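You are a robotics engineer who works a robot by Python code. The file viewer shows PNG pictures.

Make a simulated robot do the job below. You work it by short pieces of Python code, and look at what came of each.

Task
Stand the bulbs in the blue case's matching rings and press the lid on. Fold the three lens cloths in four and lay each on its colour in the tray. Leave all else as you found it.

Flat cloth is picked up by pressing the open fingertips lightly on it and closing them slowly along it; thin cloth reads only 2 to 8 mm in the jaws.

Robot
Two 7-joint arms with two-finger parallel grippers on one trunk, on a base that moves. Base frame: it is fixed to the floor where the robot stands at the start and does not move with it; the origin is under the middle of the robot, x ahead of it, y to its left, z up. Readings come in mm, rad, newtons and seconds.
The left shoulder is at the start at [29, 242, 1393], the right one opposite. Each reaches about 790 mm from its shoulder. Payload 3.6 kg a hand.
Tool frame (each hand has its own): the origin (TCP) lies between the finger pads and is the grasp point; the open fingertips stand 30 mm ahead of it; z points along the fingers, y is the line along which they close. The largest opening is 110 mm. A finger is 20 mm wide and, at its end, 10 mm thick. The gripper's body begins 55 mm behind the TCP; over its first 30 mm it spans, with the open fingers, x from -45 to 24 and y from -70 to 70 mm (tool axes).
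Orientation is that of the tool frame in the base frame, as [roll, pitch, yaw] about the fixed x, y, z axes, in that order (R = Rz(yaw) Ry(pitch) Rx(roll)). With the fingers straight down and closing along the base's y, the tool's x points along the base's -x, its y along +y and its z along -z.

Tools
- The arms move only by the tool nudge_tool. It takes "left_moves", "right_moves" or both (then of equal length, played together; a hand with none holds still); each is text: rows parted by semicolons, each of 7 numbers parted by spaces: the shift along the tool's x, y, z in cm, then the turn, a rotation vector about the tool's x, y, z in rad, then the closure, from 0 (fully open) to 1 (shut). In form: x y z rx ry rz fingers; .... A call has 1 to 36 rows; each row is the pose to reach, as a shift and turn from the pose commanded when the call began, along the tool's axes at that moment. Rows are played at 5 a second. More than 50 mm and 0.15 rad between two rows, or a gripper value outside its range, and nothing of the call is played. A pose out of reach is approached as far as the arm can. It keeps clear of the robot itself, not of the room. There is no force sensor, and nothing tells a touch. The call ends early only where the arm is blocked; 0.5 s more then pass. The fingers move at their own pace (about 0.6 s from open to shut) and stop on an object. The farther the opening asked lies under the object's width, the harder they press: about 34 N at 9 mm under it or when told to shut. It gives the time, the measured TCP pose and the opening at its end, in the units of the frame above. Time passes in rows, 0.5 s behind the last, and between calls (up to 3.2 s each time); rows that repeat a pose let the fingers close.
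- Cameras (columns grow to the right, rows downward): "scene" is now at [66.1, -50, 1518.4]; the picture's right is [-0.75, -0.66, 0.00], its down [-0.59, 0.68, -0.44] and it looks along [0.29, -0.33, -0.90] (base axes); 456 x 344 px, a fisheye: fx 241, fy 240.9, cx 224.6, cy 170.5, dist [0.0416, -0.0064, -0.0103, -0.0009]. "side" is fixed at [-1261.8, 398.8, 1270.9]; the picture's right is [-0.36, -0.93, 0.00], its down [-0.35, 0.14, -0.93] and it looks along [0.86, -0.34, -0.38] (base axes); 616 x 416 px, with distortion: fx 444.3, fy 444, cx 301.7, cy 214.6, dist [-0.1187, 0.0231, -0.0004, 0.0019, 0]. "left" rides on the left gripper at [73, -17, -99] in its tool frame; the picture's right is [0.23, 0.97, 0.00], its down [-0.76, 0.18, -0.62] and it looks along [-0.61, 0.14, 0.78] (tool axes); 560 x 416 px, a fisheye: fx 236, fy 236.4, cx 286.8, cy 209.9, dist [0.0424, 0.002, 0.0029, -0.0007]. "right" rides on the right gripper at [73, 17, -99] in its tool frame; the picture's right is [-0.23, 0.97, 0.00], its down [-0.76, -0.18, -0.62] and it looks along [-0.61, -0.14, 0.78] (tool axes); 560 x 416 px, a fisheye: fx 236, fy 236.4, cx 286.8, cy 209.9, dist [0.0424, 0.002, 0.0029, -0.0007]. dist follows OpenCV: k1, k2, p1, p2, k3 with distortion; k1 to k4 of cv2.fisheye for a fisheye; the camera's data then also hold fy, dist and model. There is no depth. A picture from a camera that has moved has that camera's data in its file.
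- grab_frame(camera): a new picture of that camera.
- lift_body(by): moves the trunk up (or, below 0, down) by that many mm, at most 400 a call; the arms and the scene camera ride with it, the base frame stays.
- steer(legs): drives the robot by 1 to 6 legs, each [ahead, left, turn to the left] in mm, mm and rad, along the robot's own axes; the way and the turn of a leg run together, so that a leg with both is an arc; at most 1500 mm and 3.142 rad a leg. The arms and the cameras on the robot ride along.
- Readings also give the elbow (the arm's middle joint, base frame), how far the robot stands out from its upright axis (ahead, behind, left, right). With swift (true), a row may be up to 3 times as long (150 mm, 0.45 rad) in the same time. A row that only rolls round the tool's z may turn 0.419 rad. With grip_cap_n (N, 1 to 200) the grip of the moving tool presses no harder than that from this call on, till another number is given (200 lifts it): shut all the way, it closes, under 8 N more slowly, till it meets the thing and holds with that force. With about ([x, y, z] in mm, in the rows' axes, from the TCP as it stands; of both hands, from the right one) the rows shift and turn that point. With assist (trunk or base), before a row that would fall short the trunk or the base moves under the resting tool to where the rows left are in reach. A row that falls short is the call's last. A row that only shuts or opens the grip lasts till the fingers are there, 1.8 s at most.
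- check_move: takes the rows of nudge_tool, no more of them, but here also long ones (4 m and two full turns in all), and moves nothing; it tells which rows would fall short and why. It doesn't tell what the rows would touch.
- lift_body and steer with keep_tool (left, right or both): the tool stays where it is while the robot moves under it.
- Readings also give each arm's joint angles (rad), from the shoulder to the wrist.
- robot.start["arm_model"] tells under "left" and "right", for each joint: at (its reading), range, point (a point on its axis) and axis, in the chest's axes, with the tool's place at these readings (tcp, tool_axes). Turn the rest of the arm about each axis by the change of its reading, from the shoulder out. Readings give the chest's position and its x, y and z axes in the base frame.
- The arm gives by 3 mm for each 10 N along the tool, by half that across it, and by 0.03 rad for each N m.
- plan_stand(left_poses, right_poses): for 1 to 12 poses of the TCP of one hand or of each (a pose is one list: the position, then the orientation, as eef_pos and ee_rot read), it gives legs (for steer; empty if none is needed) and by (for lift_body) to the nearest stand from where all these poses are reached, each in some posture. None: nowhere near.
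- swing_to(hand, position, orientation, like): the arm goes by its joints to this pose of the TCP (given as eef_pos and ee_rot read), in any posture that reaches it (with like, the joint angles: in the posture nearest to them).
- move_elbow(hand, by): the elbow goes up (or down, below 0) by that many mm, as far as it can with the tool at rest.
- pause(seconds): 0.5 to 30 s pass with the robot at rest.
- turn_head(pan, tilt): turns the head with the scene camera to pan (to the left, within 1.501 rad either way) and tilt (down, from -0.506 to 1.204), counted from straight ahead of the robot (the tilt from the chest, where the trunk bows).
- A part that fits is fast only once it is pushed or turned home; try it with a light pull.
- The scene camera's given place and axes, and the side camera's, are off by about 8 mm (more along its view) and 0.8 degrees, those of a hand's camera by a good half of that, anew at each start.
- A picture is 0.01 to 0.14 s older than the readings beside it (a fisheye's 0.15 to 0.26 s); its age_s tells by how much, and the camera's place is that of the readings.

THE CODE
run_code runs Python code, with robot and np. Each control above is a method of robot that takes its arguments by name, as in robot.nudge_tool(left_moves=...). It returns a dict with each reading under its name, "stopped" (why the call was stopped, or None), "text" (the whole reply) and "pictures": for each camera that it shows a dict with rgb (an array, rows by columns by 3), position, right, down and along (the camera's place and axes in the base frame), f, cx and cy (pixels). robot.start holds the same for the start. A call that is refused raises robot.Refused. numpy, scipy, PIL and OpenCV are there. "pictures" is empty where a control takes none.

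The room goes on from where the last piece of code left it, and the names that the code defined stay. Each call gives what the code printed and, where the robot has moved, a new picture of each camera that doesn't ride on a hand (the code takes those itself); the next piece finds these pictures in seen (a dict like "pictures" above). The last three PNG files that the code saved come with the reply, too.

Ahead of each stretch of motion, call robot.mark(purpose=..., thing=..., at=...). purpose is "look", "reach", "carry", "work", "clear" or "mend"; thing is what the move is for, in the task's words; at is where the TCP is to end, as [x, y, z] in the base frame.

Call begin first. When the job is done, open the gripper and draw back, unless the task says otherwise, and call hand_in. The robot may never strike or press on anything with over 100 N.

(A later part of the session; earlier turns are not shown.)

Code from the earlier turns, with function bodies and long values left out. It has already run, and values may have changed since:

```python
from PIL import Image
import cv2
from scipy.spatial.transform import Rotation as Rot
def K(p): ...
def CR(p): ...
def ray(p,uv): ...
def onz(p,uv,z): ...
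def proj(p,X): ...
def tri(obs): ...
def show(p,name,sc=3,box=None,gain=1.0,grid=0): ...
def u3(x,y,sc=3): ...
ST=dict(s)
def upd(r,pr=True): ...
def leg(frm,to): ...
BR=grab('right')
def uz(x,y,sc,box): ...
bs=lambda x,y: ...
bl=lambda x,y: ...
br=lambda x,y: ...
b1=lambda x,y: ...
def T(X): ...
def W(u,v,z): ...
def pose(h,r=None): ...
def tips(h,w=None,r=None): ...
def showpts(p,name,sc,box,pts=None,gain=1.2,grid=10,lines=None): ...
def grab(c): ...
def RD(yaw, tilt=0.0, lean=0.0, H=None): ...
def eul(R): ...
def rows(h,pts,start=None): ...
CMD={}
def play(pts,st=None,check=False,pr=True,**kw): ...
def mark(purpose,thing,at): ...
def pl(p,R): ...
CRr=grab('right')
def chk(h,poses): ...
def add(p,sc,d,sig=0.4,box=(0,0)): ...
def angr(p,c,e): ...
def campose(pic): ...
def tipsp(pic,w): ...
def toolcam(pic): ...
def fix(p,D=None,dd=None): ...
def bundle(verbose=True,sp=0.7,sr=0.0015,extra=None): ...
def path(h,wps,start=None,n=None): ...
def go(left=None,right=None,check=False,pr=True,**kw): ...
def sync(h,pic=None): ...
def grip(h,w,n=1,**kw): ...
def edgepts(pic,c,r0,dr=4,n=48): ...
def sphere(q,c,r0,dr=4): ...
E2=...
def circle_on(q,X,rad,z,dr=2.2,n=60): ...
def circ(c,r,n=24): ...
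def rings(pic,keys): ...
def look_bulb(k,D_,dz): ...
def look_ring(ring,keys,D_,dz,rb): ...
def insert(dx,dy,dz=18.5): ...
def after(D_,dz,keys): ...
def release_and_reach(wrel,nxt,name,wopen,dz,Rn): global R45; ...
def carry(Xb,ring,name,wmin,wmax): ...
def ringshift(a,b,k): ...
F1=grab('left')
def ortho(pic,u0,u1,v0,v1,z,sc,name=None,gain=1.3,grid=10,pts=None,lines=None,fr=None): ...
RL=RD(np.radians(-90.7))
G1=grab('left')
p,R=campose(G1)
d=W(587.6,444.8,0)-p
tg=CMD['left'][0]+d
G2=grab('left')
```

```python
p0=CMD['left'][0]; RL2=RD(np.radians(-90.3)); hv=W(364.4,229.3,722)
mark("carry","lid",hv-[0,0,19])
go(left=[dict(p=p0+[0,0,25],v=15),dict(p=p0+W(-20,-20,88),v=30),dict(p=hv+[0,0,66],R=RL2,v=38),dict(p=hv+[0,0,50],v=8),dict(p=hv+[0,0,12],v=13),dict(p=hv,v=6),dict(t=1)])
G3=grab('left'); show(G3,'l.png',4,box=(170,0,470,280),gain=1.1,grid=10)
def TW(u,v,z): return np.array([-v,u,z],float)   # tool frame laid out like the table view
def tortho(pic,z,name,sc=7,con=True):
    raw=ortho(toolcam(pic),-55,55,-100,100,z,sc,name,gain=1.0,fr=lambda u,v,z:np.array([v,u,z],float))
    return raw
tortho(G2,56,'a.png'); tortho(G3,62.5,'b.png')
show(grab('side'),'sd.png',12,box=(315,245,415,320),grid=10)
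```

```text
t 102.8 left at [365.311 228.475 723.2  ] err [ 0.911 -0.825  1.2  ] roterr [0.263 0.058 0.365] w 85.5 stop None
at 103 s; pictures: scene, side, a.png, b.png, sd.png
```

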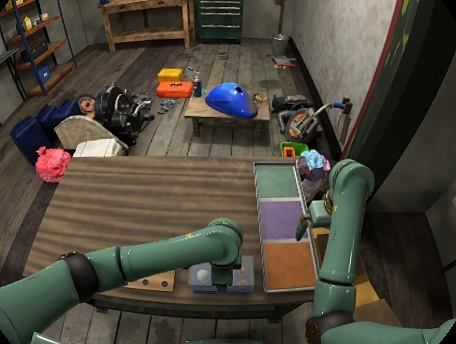

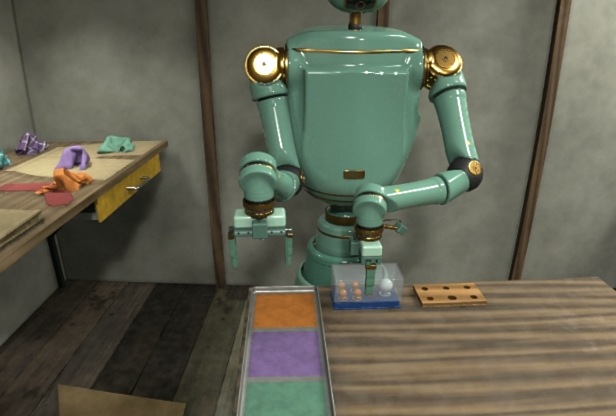

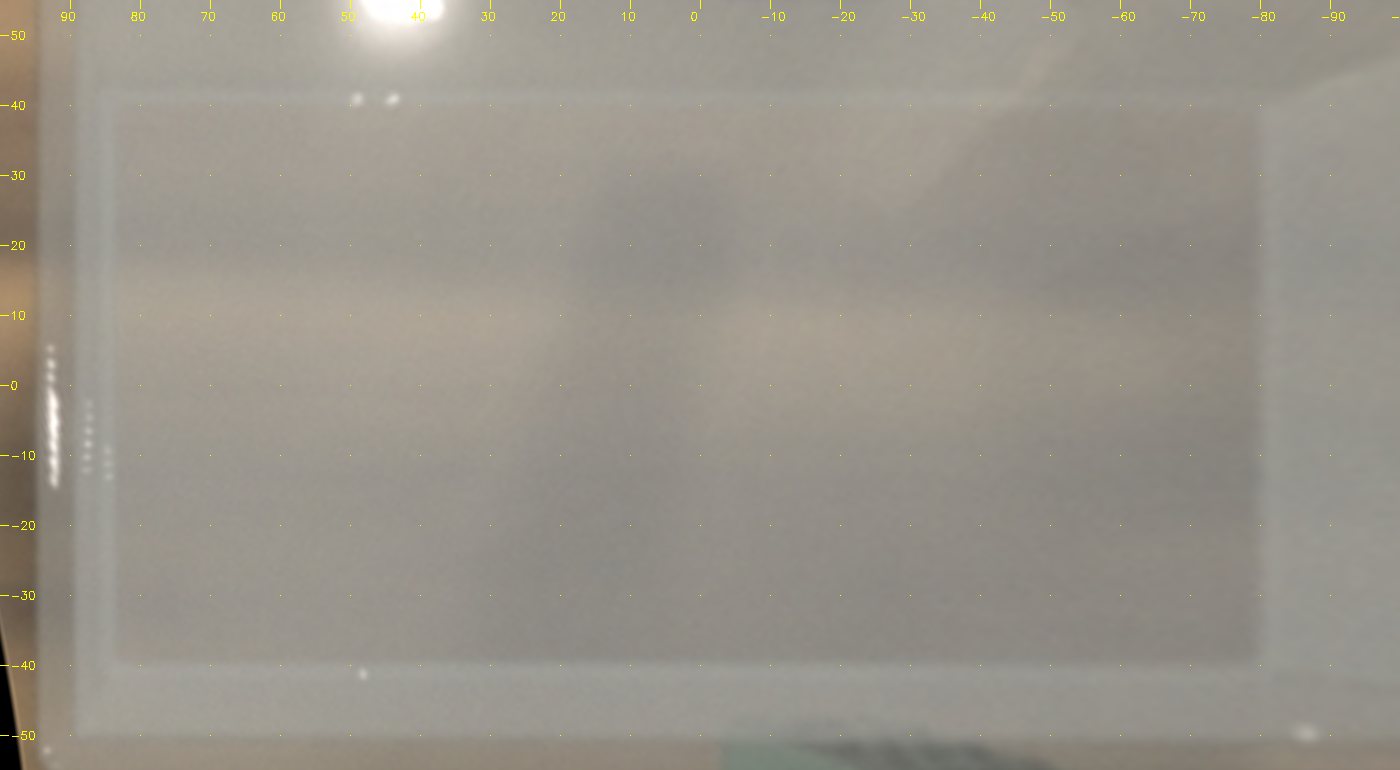

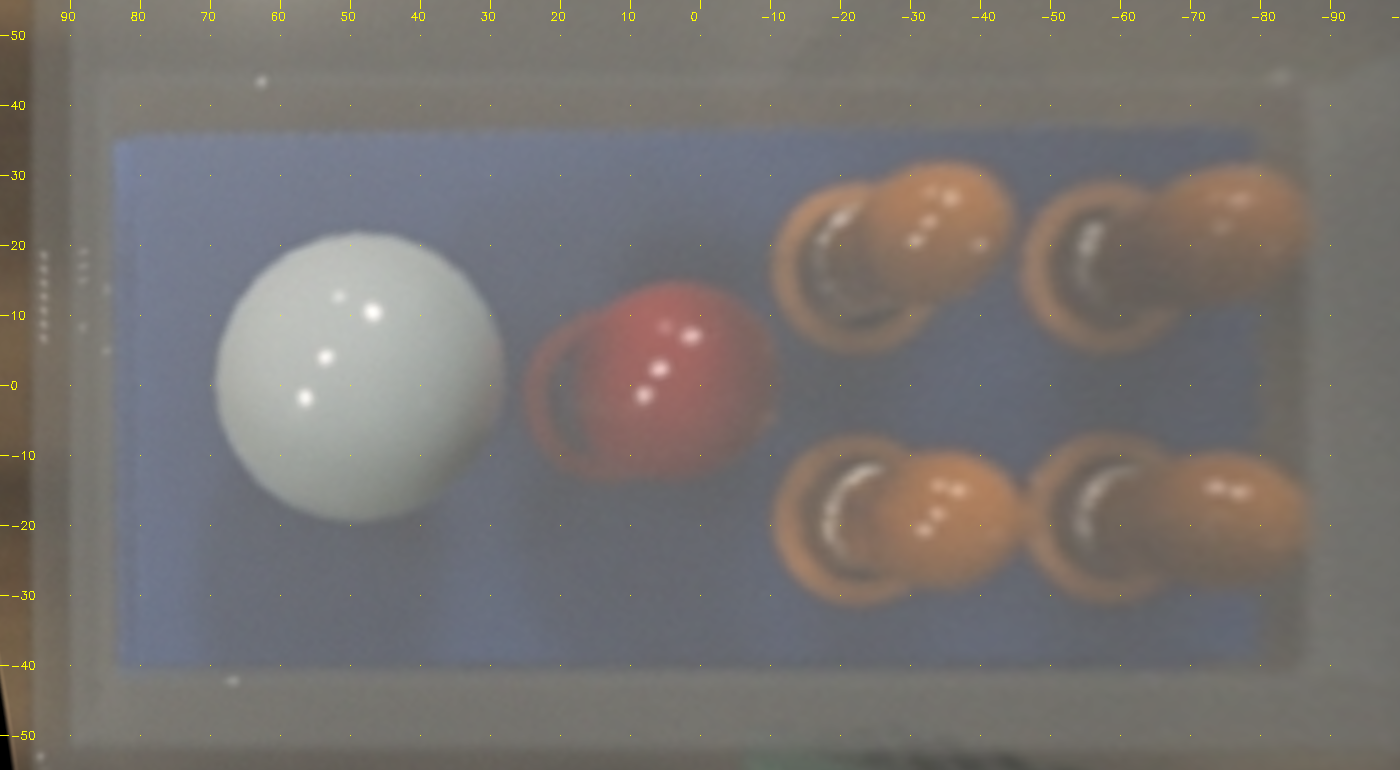

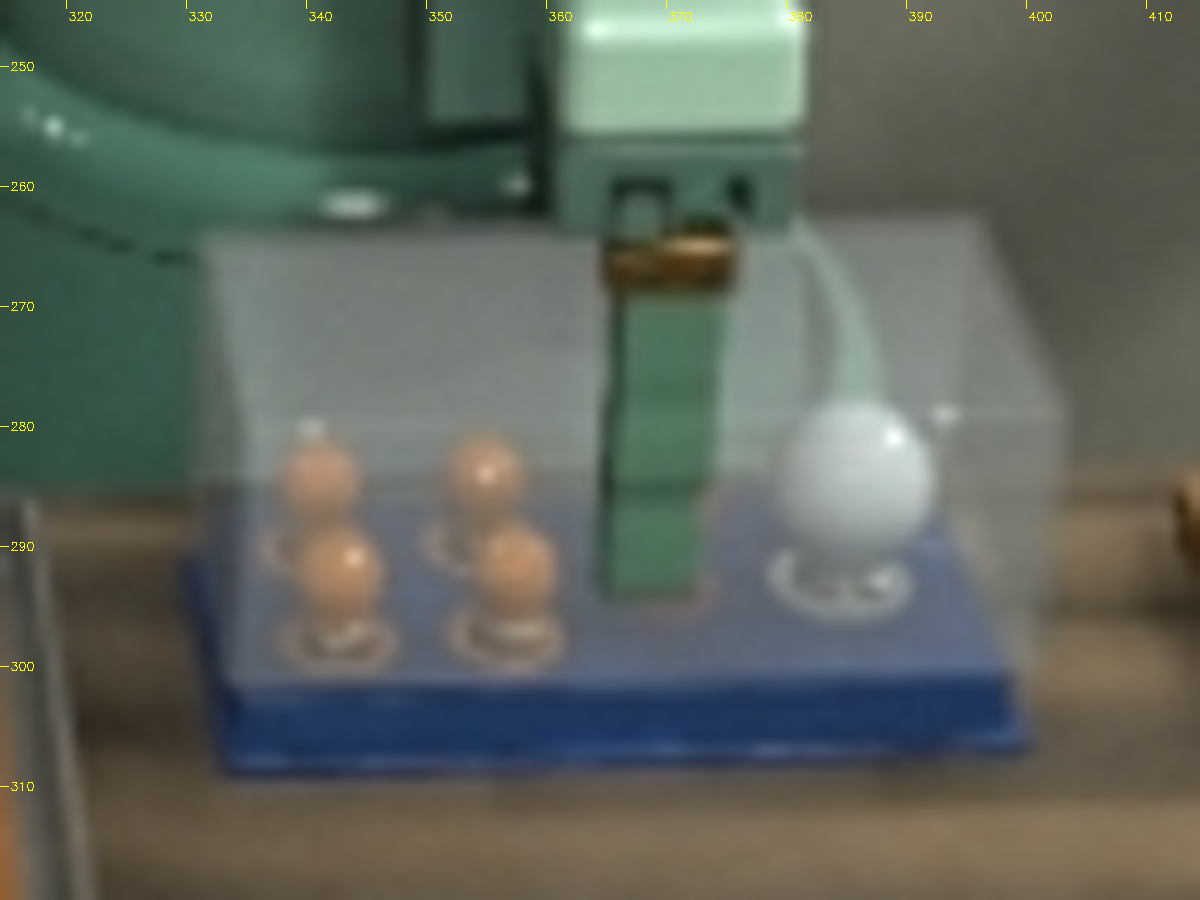

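```python
p1=CMD['left'][0]+RL2@np.array([-1.3,-1.7,0]); RL3=RL2@Rot.from_euler('z',np.radians(-0.5)).as_matrix()
mark("work","lid",p1-[0,0,24])
go(left=[dict(p=p1-[0,0,1.5],R=RL3,t=2,sm=1),dict(p=p1-[0,0,14],v=3.5),dict(t=.6)])
G4=grab('left'); tortho(G4,56.3,'a.png')
show(grab('side'),'sd.png',12,box=(315,255,415,320),grid=10)
```

```text
t 104.7 left at [363.075 226.662 707.7  ] err [ 0.381 -1.347 -0.3  ] roterr [0.377 0.115 0.235] w 85.5 stop None
at 105 s; pictures: scene, side, a.png, sd.png
```

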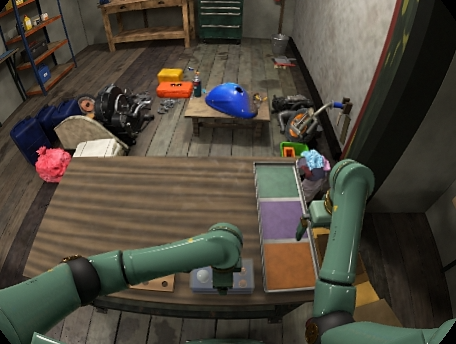

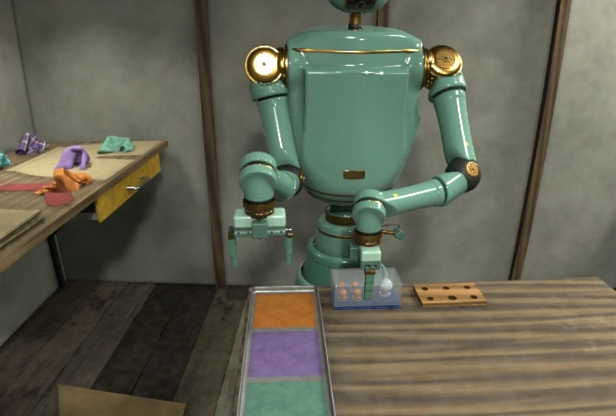

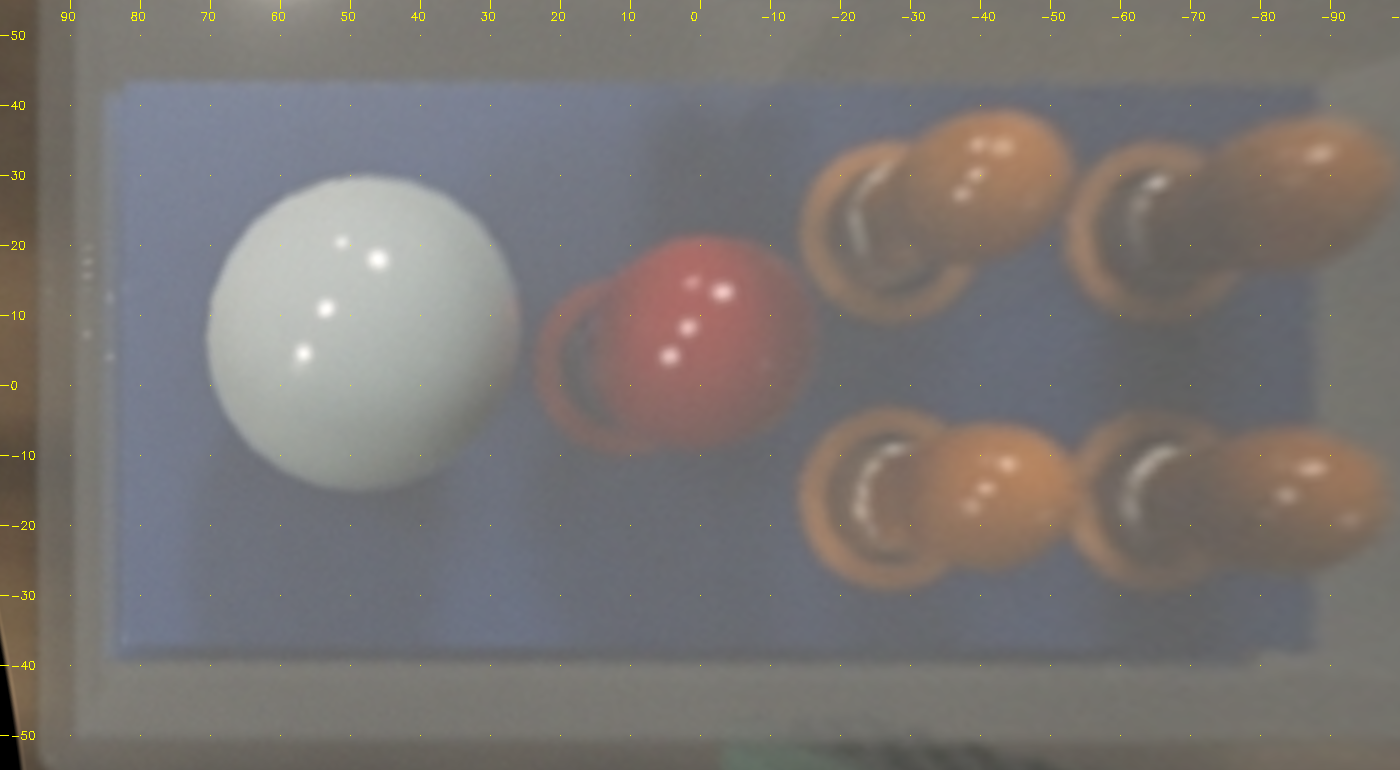

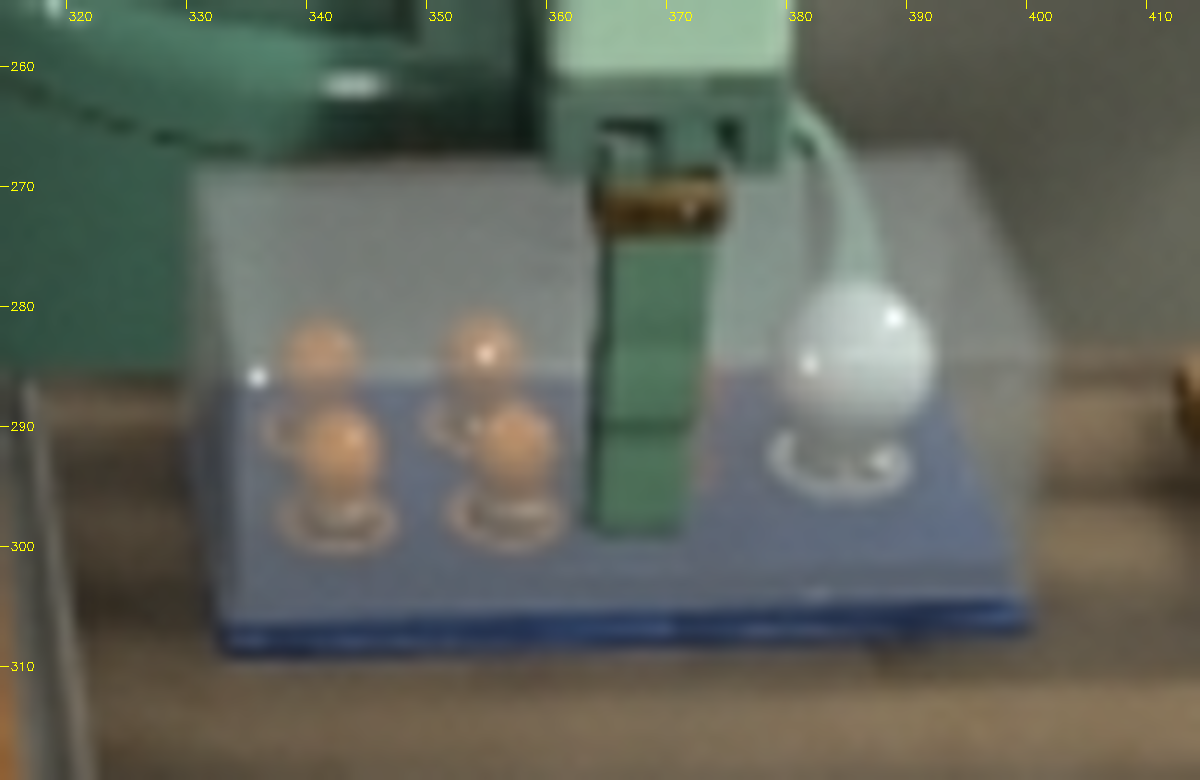

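```python
p2=CMD['left'][0].copy(); p2[2]=693.5
go(left=[dict(p=p2,v=3),dict(t=2)])
G5=grab('left'); tortho(G5,56.3,'a.png'); print(T(campose(G5)[0]))
SP=grab('side');show(SP,'sd.png',12,box=(315,255,415,320),grid=10)
```

```text
t 106.5 left at [364.974 226.355 703.1  ] err [ 2.28  -1.654  9.6  ] roterr [0.148 0.115 0.12 ] w 85.5 stop None
[363.634 226.943 704.2  ]
at 107 s; pictures: scene, side, a.png, sd.png
```

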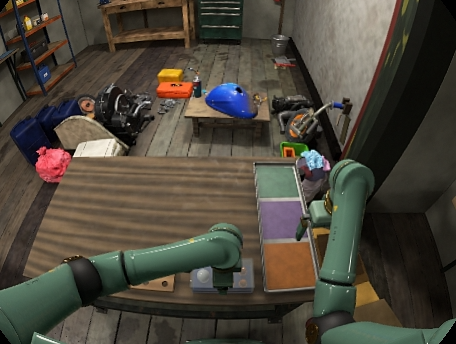

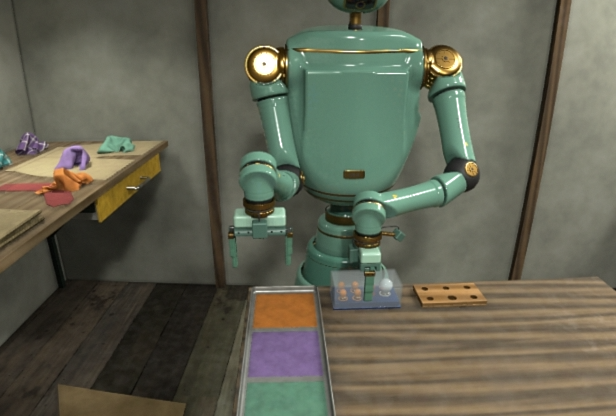

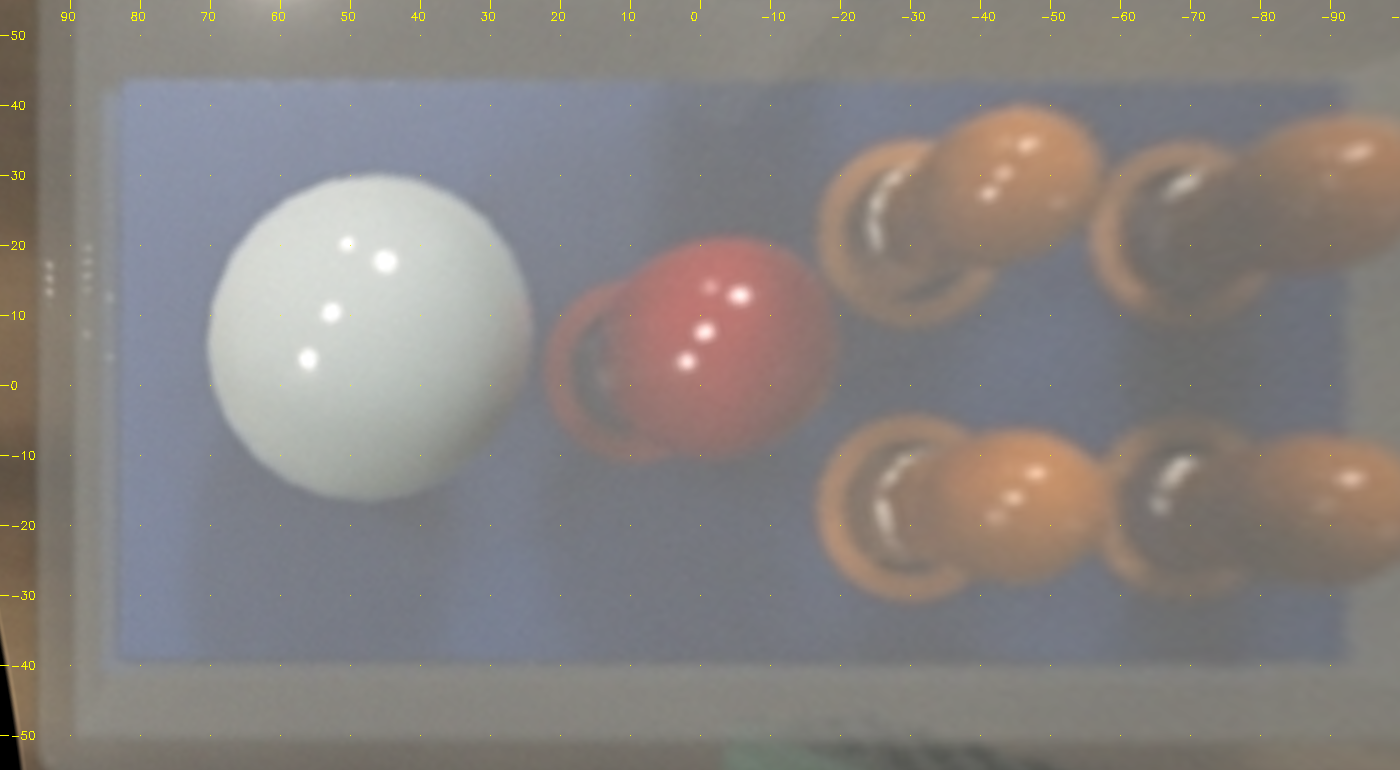

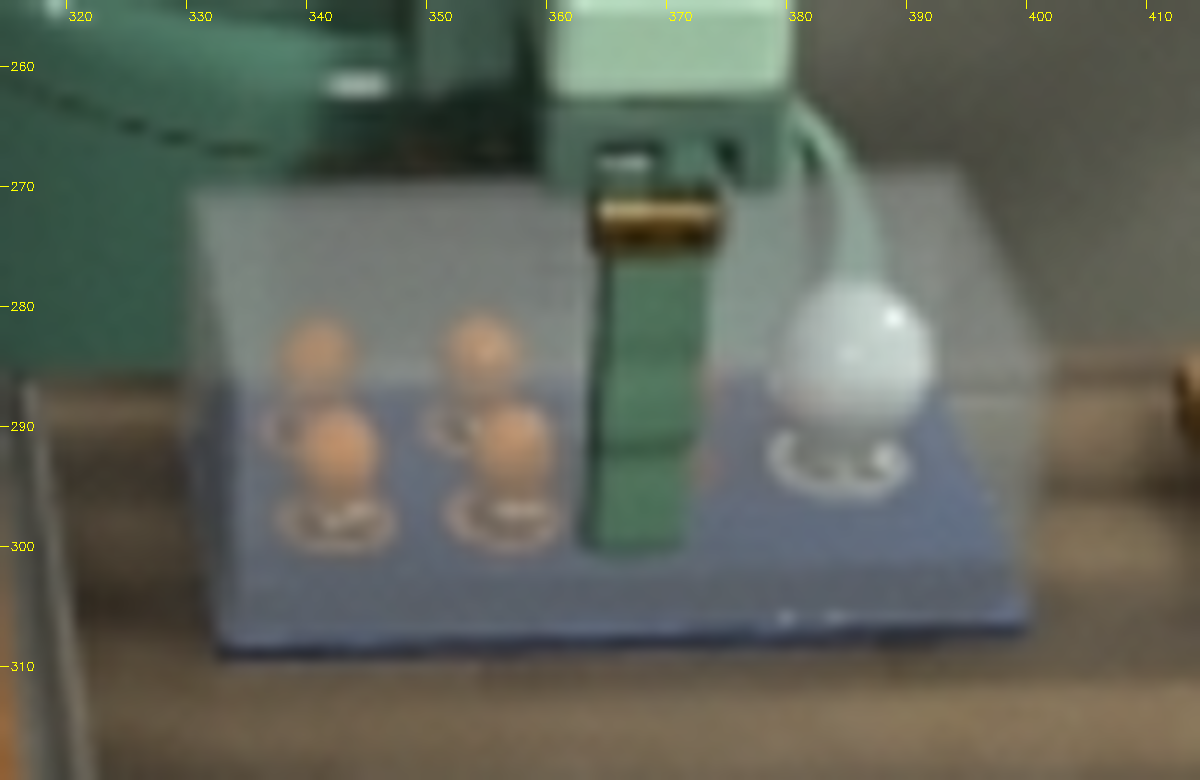

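```python
p3=CMD['left'][0].copy(); p3[2]=709
mark("work","lid",p3)
go(left=[dict(p=p3,v=4),dict(t=1.5)])
G6=grab('left'); tortho(G6,56.3,'a.png'); print(T(campose(G6)[0]))
show(grab('side'),'sd.png',12,box=(315,255,415,320),grid=10)
```

```text
t 108.0 left at [363.075 226.662 710.1  ] err [ 0.381 -1.347  1.1  ] roterr [ 0.149  0.114 -0.166] w 85.5 stop None
[363.874 226.219 709.119]
at 108 s; pictures: scene, side, a.png, sd.png
```

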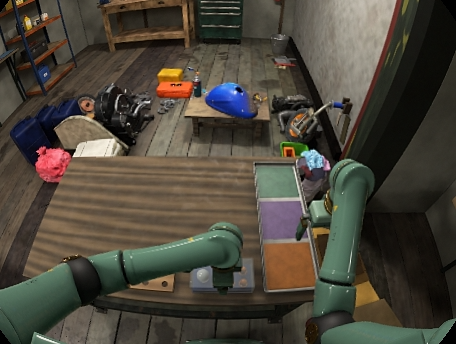

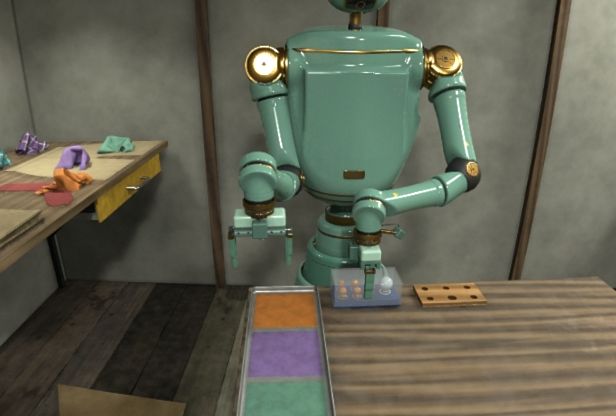

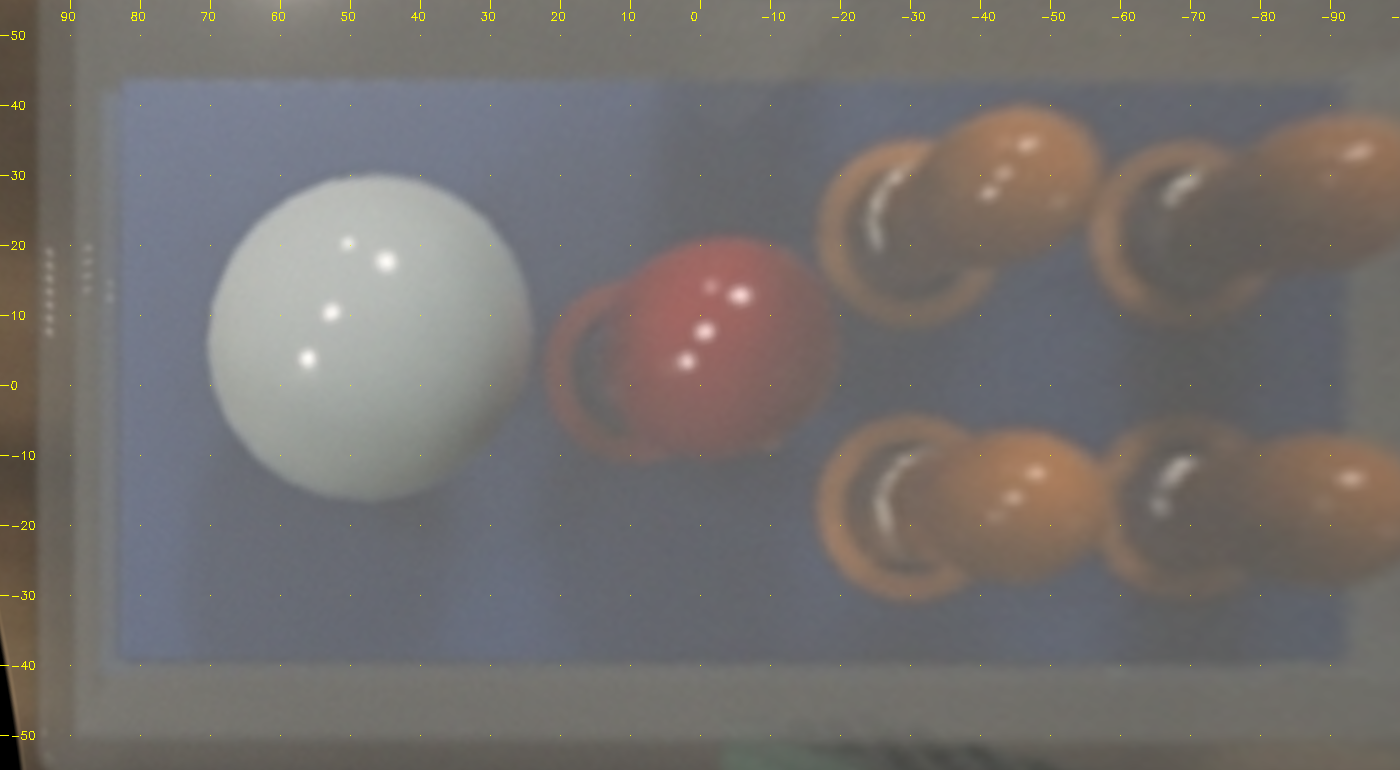

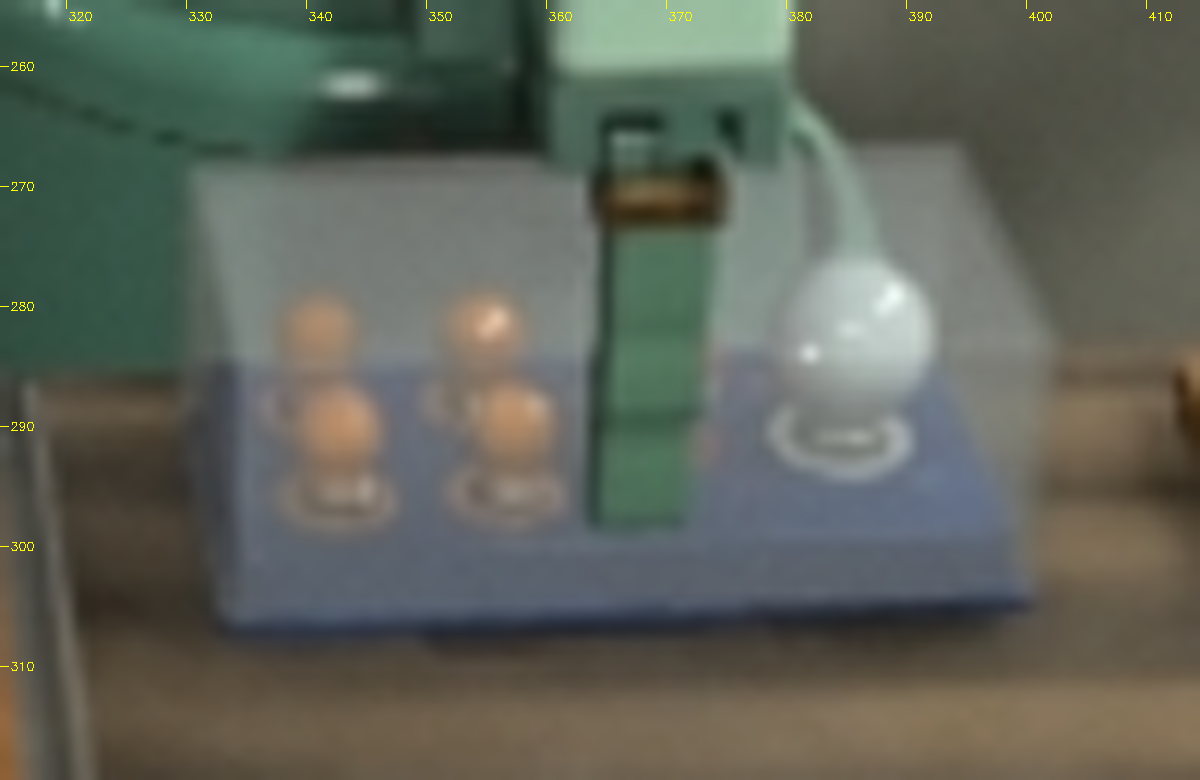

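```python
p=CMD['left'][0].copy(); p[2]=702; Rr_=CMD['left'][1]
mark("carry","blue case",p)
go(left=[dict(p=p,v=3.5),dict(t=.5)])
mark("clear","lid",W(430,400,860))
grip('left',110)
go(left=[dict(p=p+[0,0,50],v=20),dict(p=W(400,300,830),v=36,R=RD(-1.0)),dict(p=W(450,420,860),v=36,R=RD(-0.3))])
H0=grab('scene'); HS=grab('side'); show(HS,'sd.png',12,box=(315,255,415,320),grid=10)
r=upd(robot.lift_body(by=190)); print(r['text'])
ortho(CRr,270,700,-100,160,647,3,'a.png',grid=20)
ortho(BR,270,950,-100,160,647,2,'b.png',grid=20)
```

```text
t 109.1 left at [364.245 226.636 703.7  ] err [ 1.552 -1.373  1.7  ] roterr [ 0.149  0.114 -0.166] w 85.5 stop None
t 109.7 left at [362.76  226.344 703.4  ] err [ 0.067 -1.665  1.4  ] roterr [ 0.149  0.114 -0.166] w 109.4 stop None
t 113.1 left at [452.769 420.377 859.6  ] err [ 2.769  0.377 -0.4  ] roterr [ 0.091  0.115 -0.034] w 109.4 stop None
t 115.9 stop None L [-561.0, -253.5, 1049.8] [-3.14, -0.002, -0.627] 109.4 R [-399.0, 164.4, 1007.7] [-3.14, -0.04, -0.298] 110.1 base [-78.6, -205.5, 2.806]
t: 115.9
left_eef_pos: [-561.0, -253.5, 1049.8]
left_ee_rot: [-3.14, -0.002, -0.627]
left_grip_width: 109.4
left_joint angles: [1.086, 0.695, -1.353, 1.691, 1.742, -1.815, 1.243]
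left_elbow: [-457.6, -521.1, 1273.6]
right_eef_pos: [-399.0, 164.4, 1007.7]
right_ee_rot: [-3.14, -0.04, -0.298]
right_grip_width: 110.1
right_joint angles: [0.37, -0.175, 0.195, 1.674, 1.735, 2.698, 1.73]
right_elbow: [-166.6, 25.8, 1109.5]
trunk travel left (down, up): [-506.0, 257.0]
robot x, y, heading: [-78.6, -205.5, 2.806]
stands out: [497.0, 314.0, 491.0, 319.0]
chest position: [-87.9, -205.2, 1391.8]
chest axes: [[-0.9454, 0.3249, -0.0265], [-0.325, -0.9457, -0.0001], [-0.0251, 0.0085, 0.9996]]
head pan, tilt: [0.002, 0.852]
at 116 s; pictures: scene, side, sd.png, a.png, b.png
```

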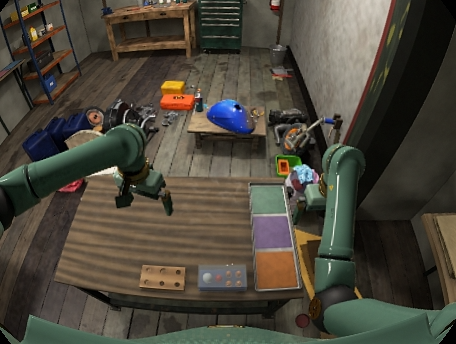

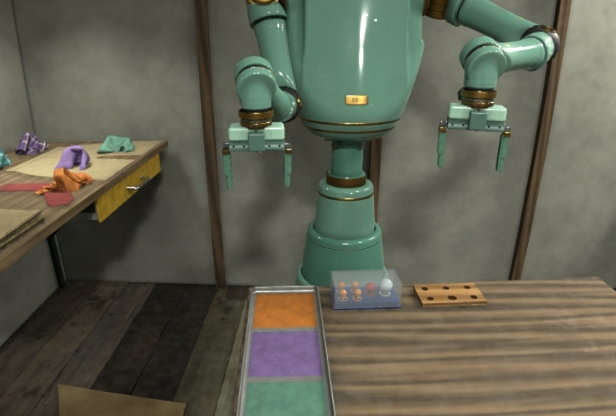

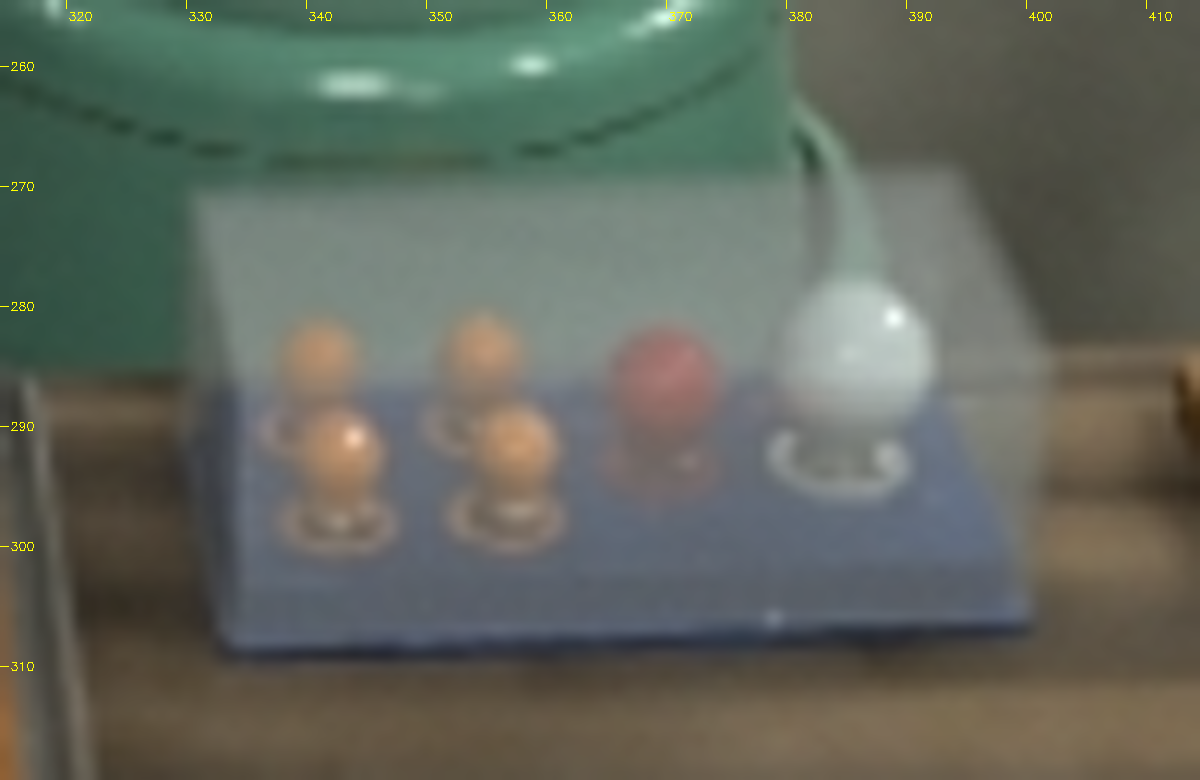

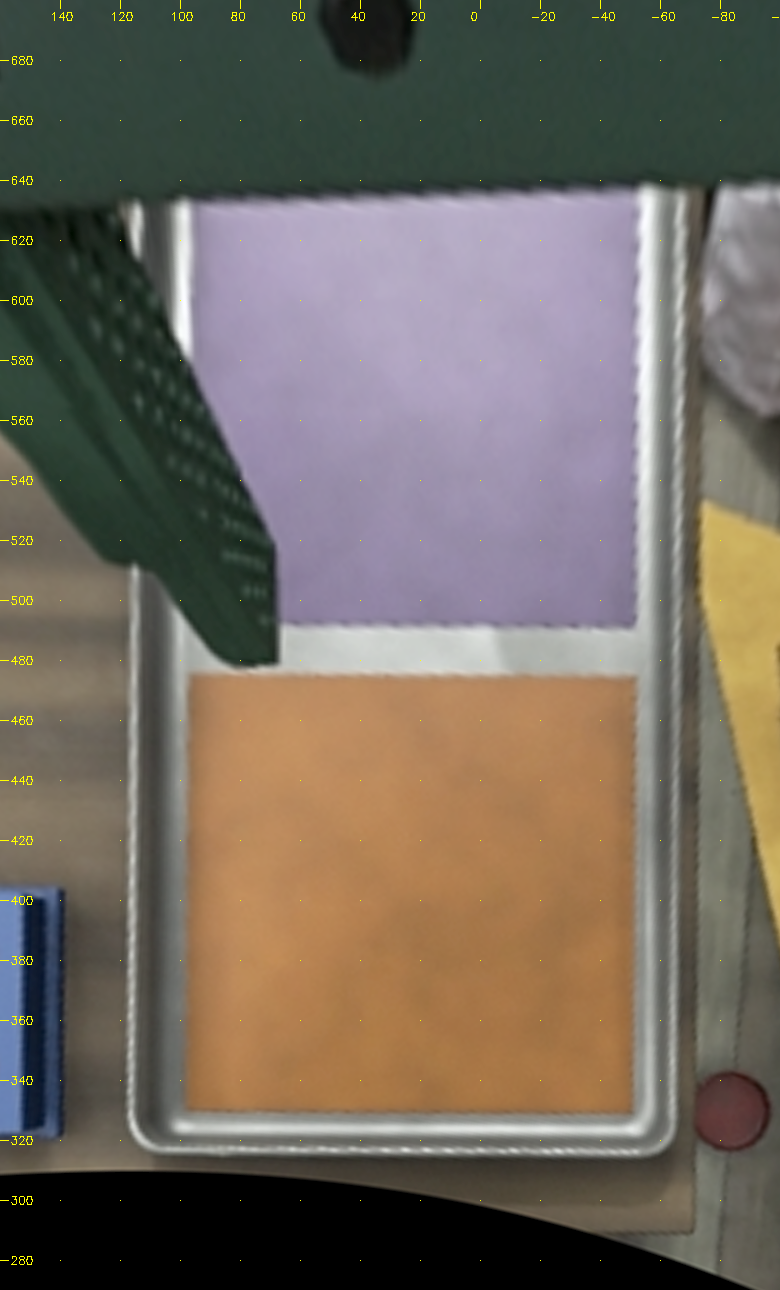

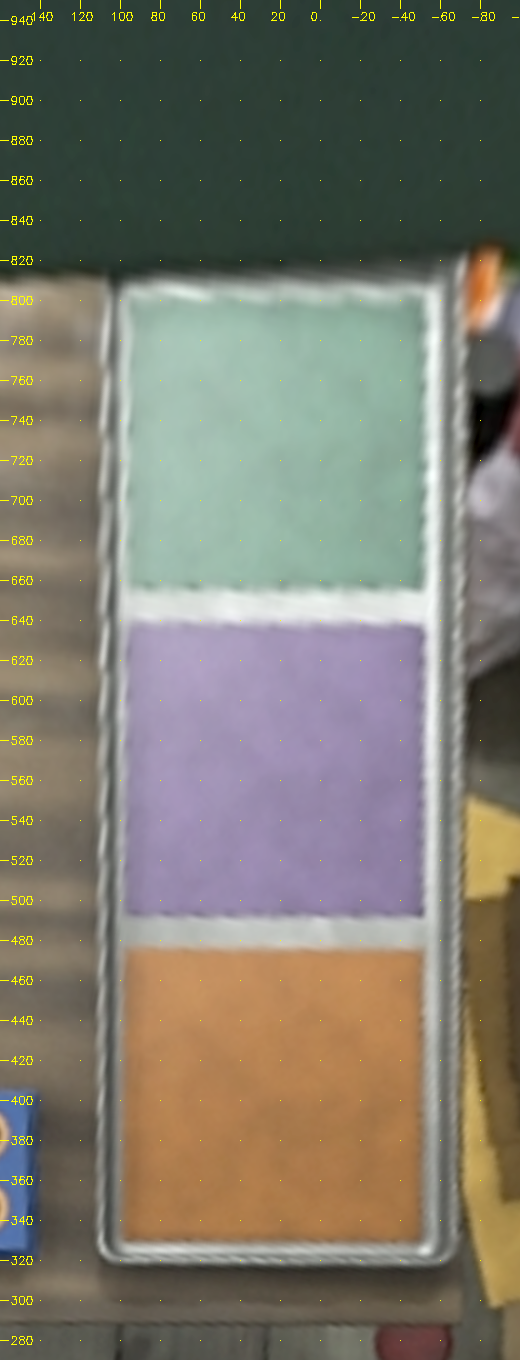

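```python
HB=1.156
UA=np.array([np.cos(HB),np.sin(HB),0]);UB=np.array([-np.sin(HB),np.cos(HB),0])
def WB(a,b,z): return a*UA+b*UB+np.array([0,0,z])
def TB(X): X=np.asarray(X,float); return np.stack([X@UA,X@UB,X[...,2]],-1)
tg=WB(230,-200,0); b0=ST['robot x, y, heading']
legs=[leg(b0,[60,-120,2.1]),leg([60,-120,2.1],[tg[0],tg[1],HB])]; print(legs)
mark("reach","lens cloths",WB(680,-10,1050))
r=upd(robot.steer(legs=legs)); print(r['text'].split('head pan')[-1])
J0=grab('scene');JL=grab('left');JR=grab('right')
show(J0,'s.png',3,gain=1.2);show(JL,'l.png',2.5,gain=1.2);show(JR,'r.png',2.5,gain=1.2)
```

```text
[[-53.798026757472044, -157.3389331525401, -0.706], [246.19232955510083, -238.4193219852358, -0.944]]
t 121.9 stop None L [265.1, 615.2, 1051.3] [-3.141, -0.001, -2.279] 109.4 R [666.9, 419.2, 1009.3] [-3.142, -0.039, -1.949] 110.1 base [269.5, 128.3, 1.155]
, tilt: [0.002, 0.852]
at 122 s; pictures: scene, side, s.png, l.png, r.png
```

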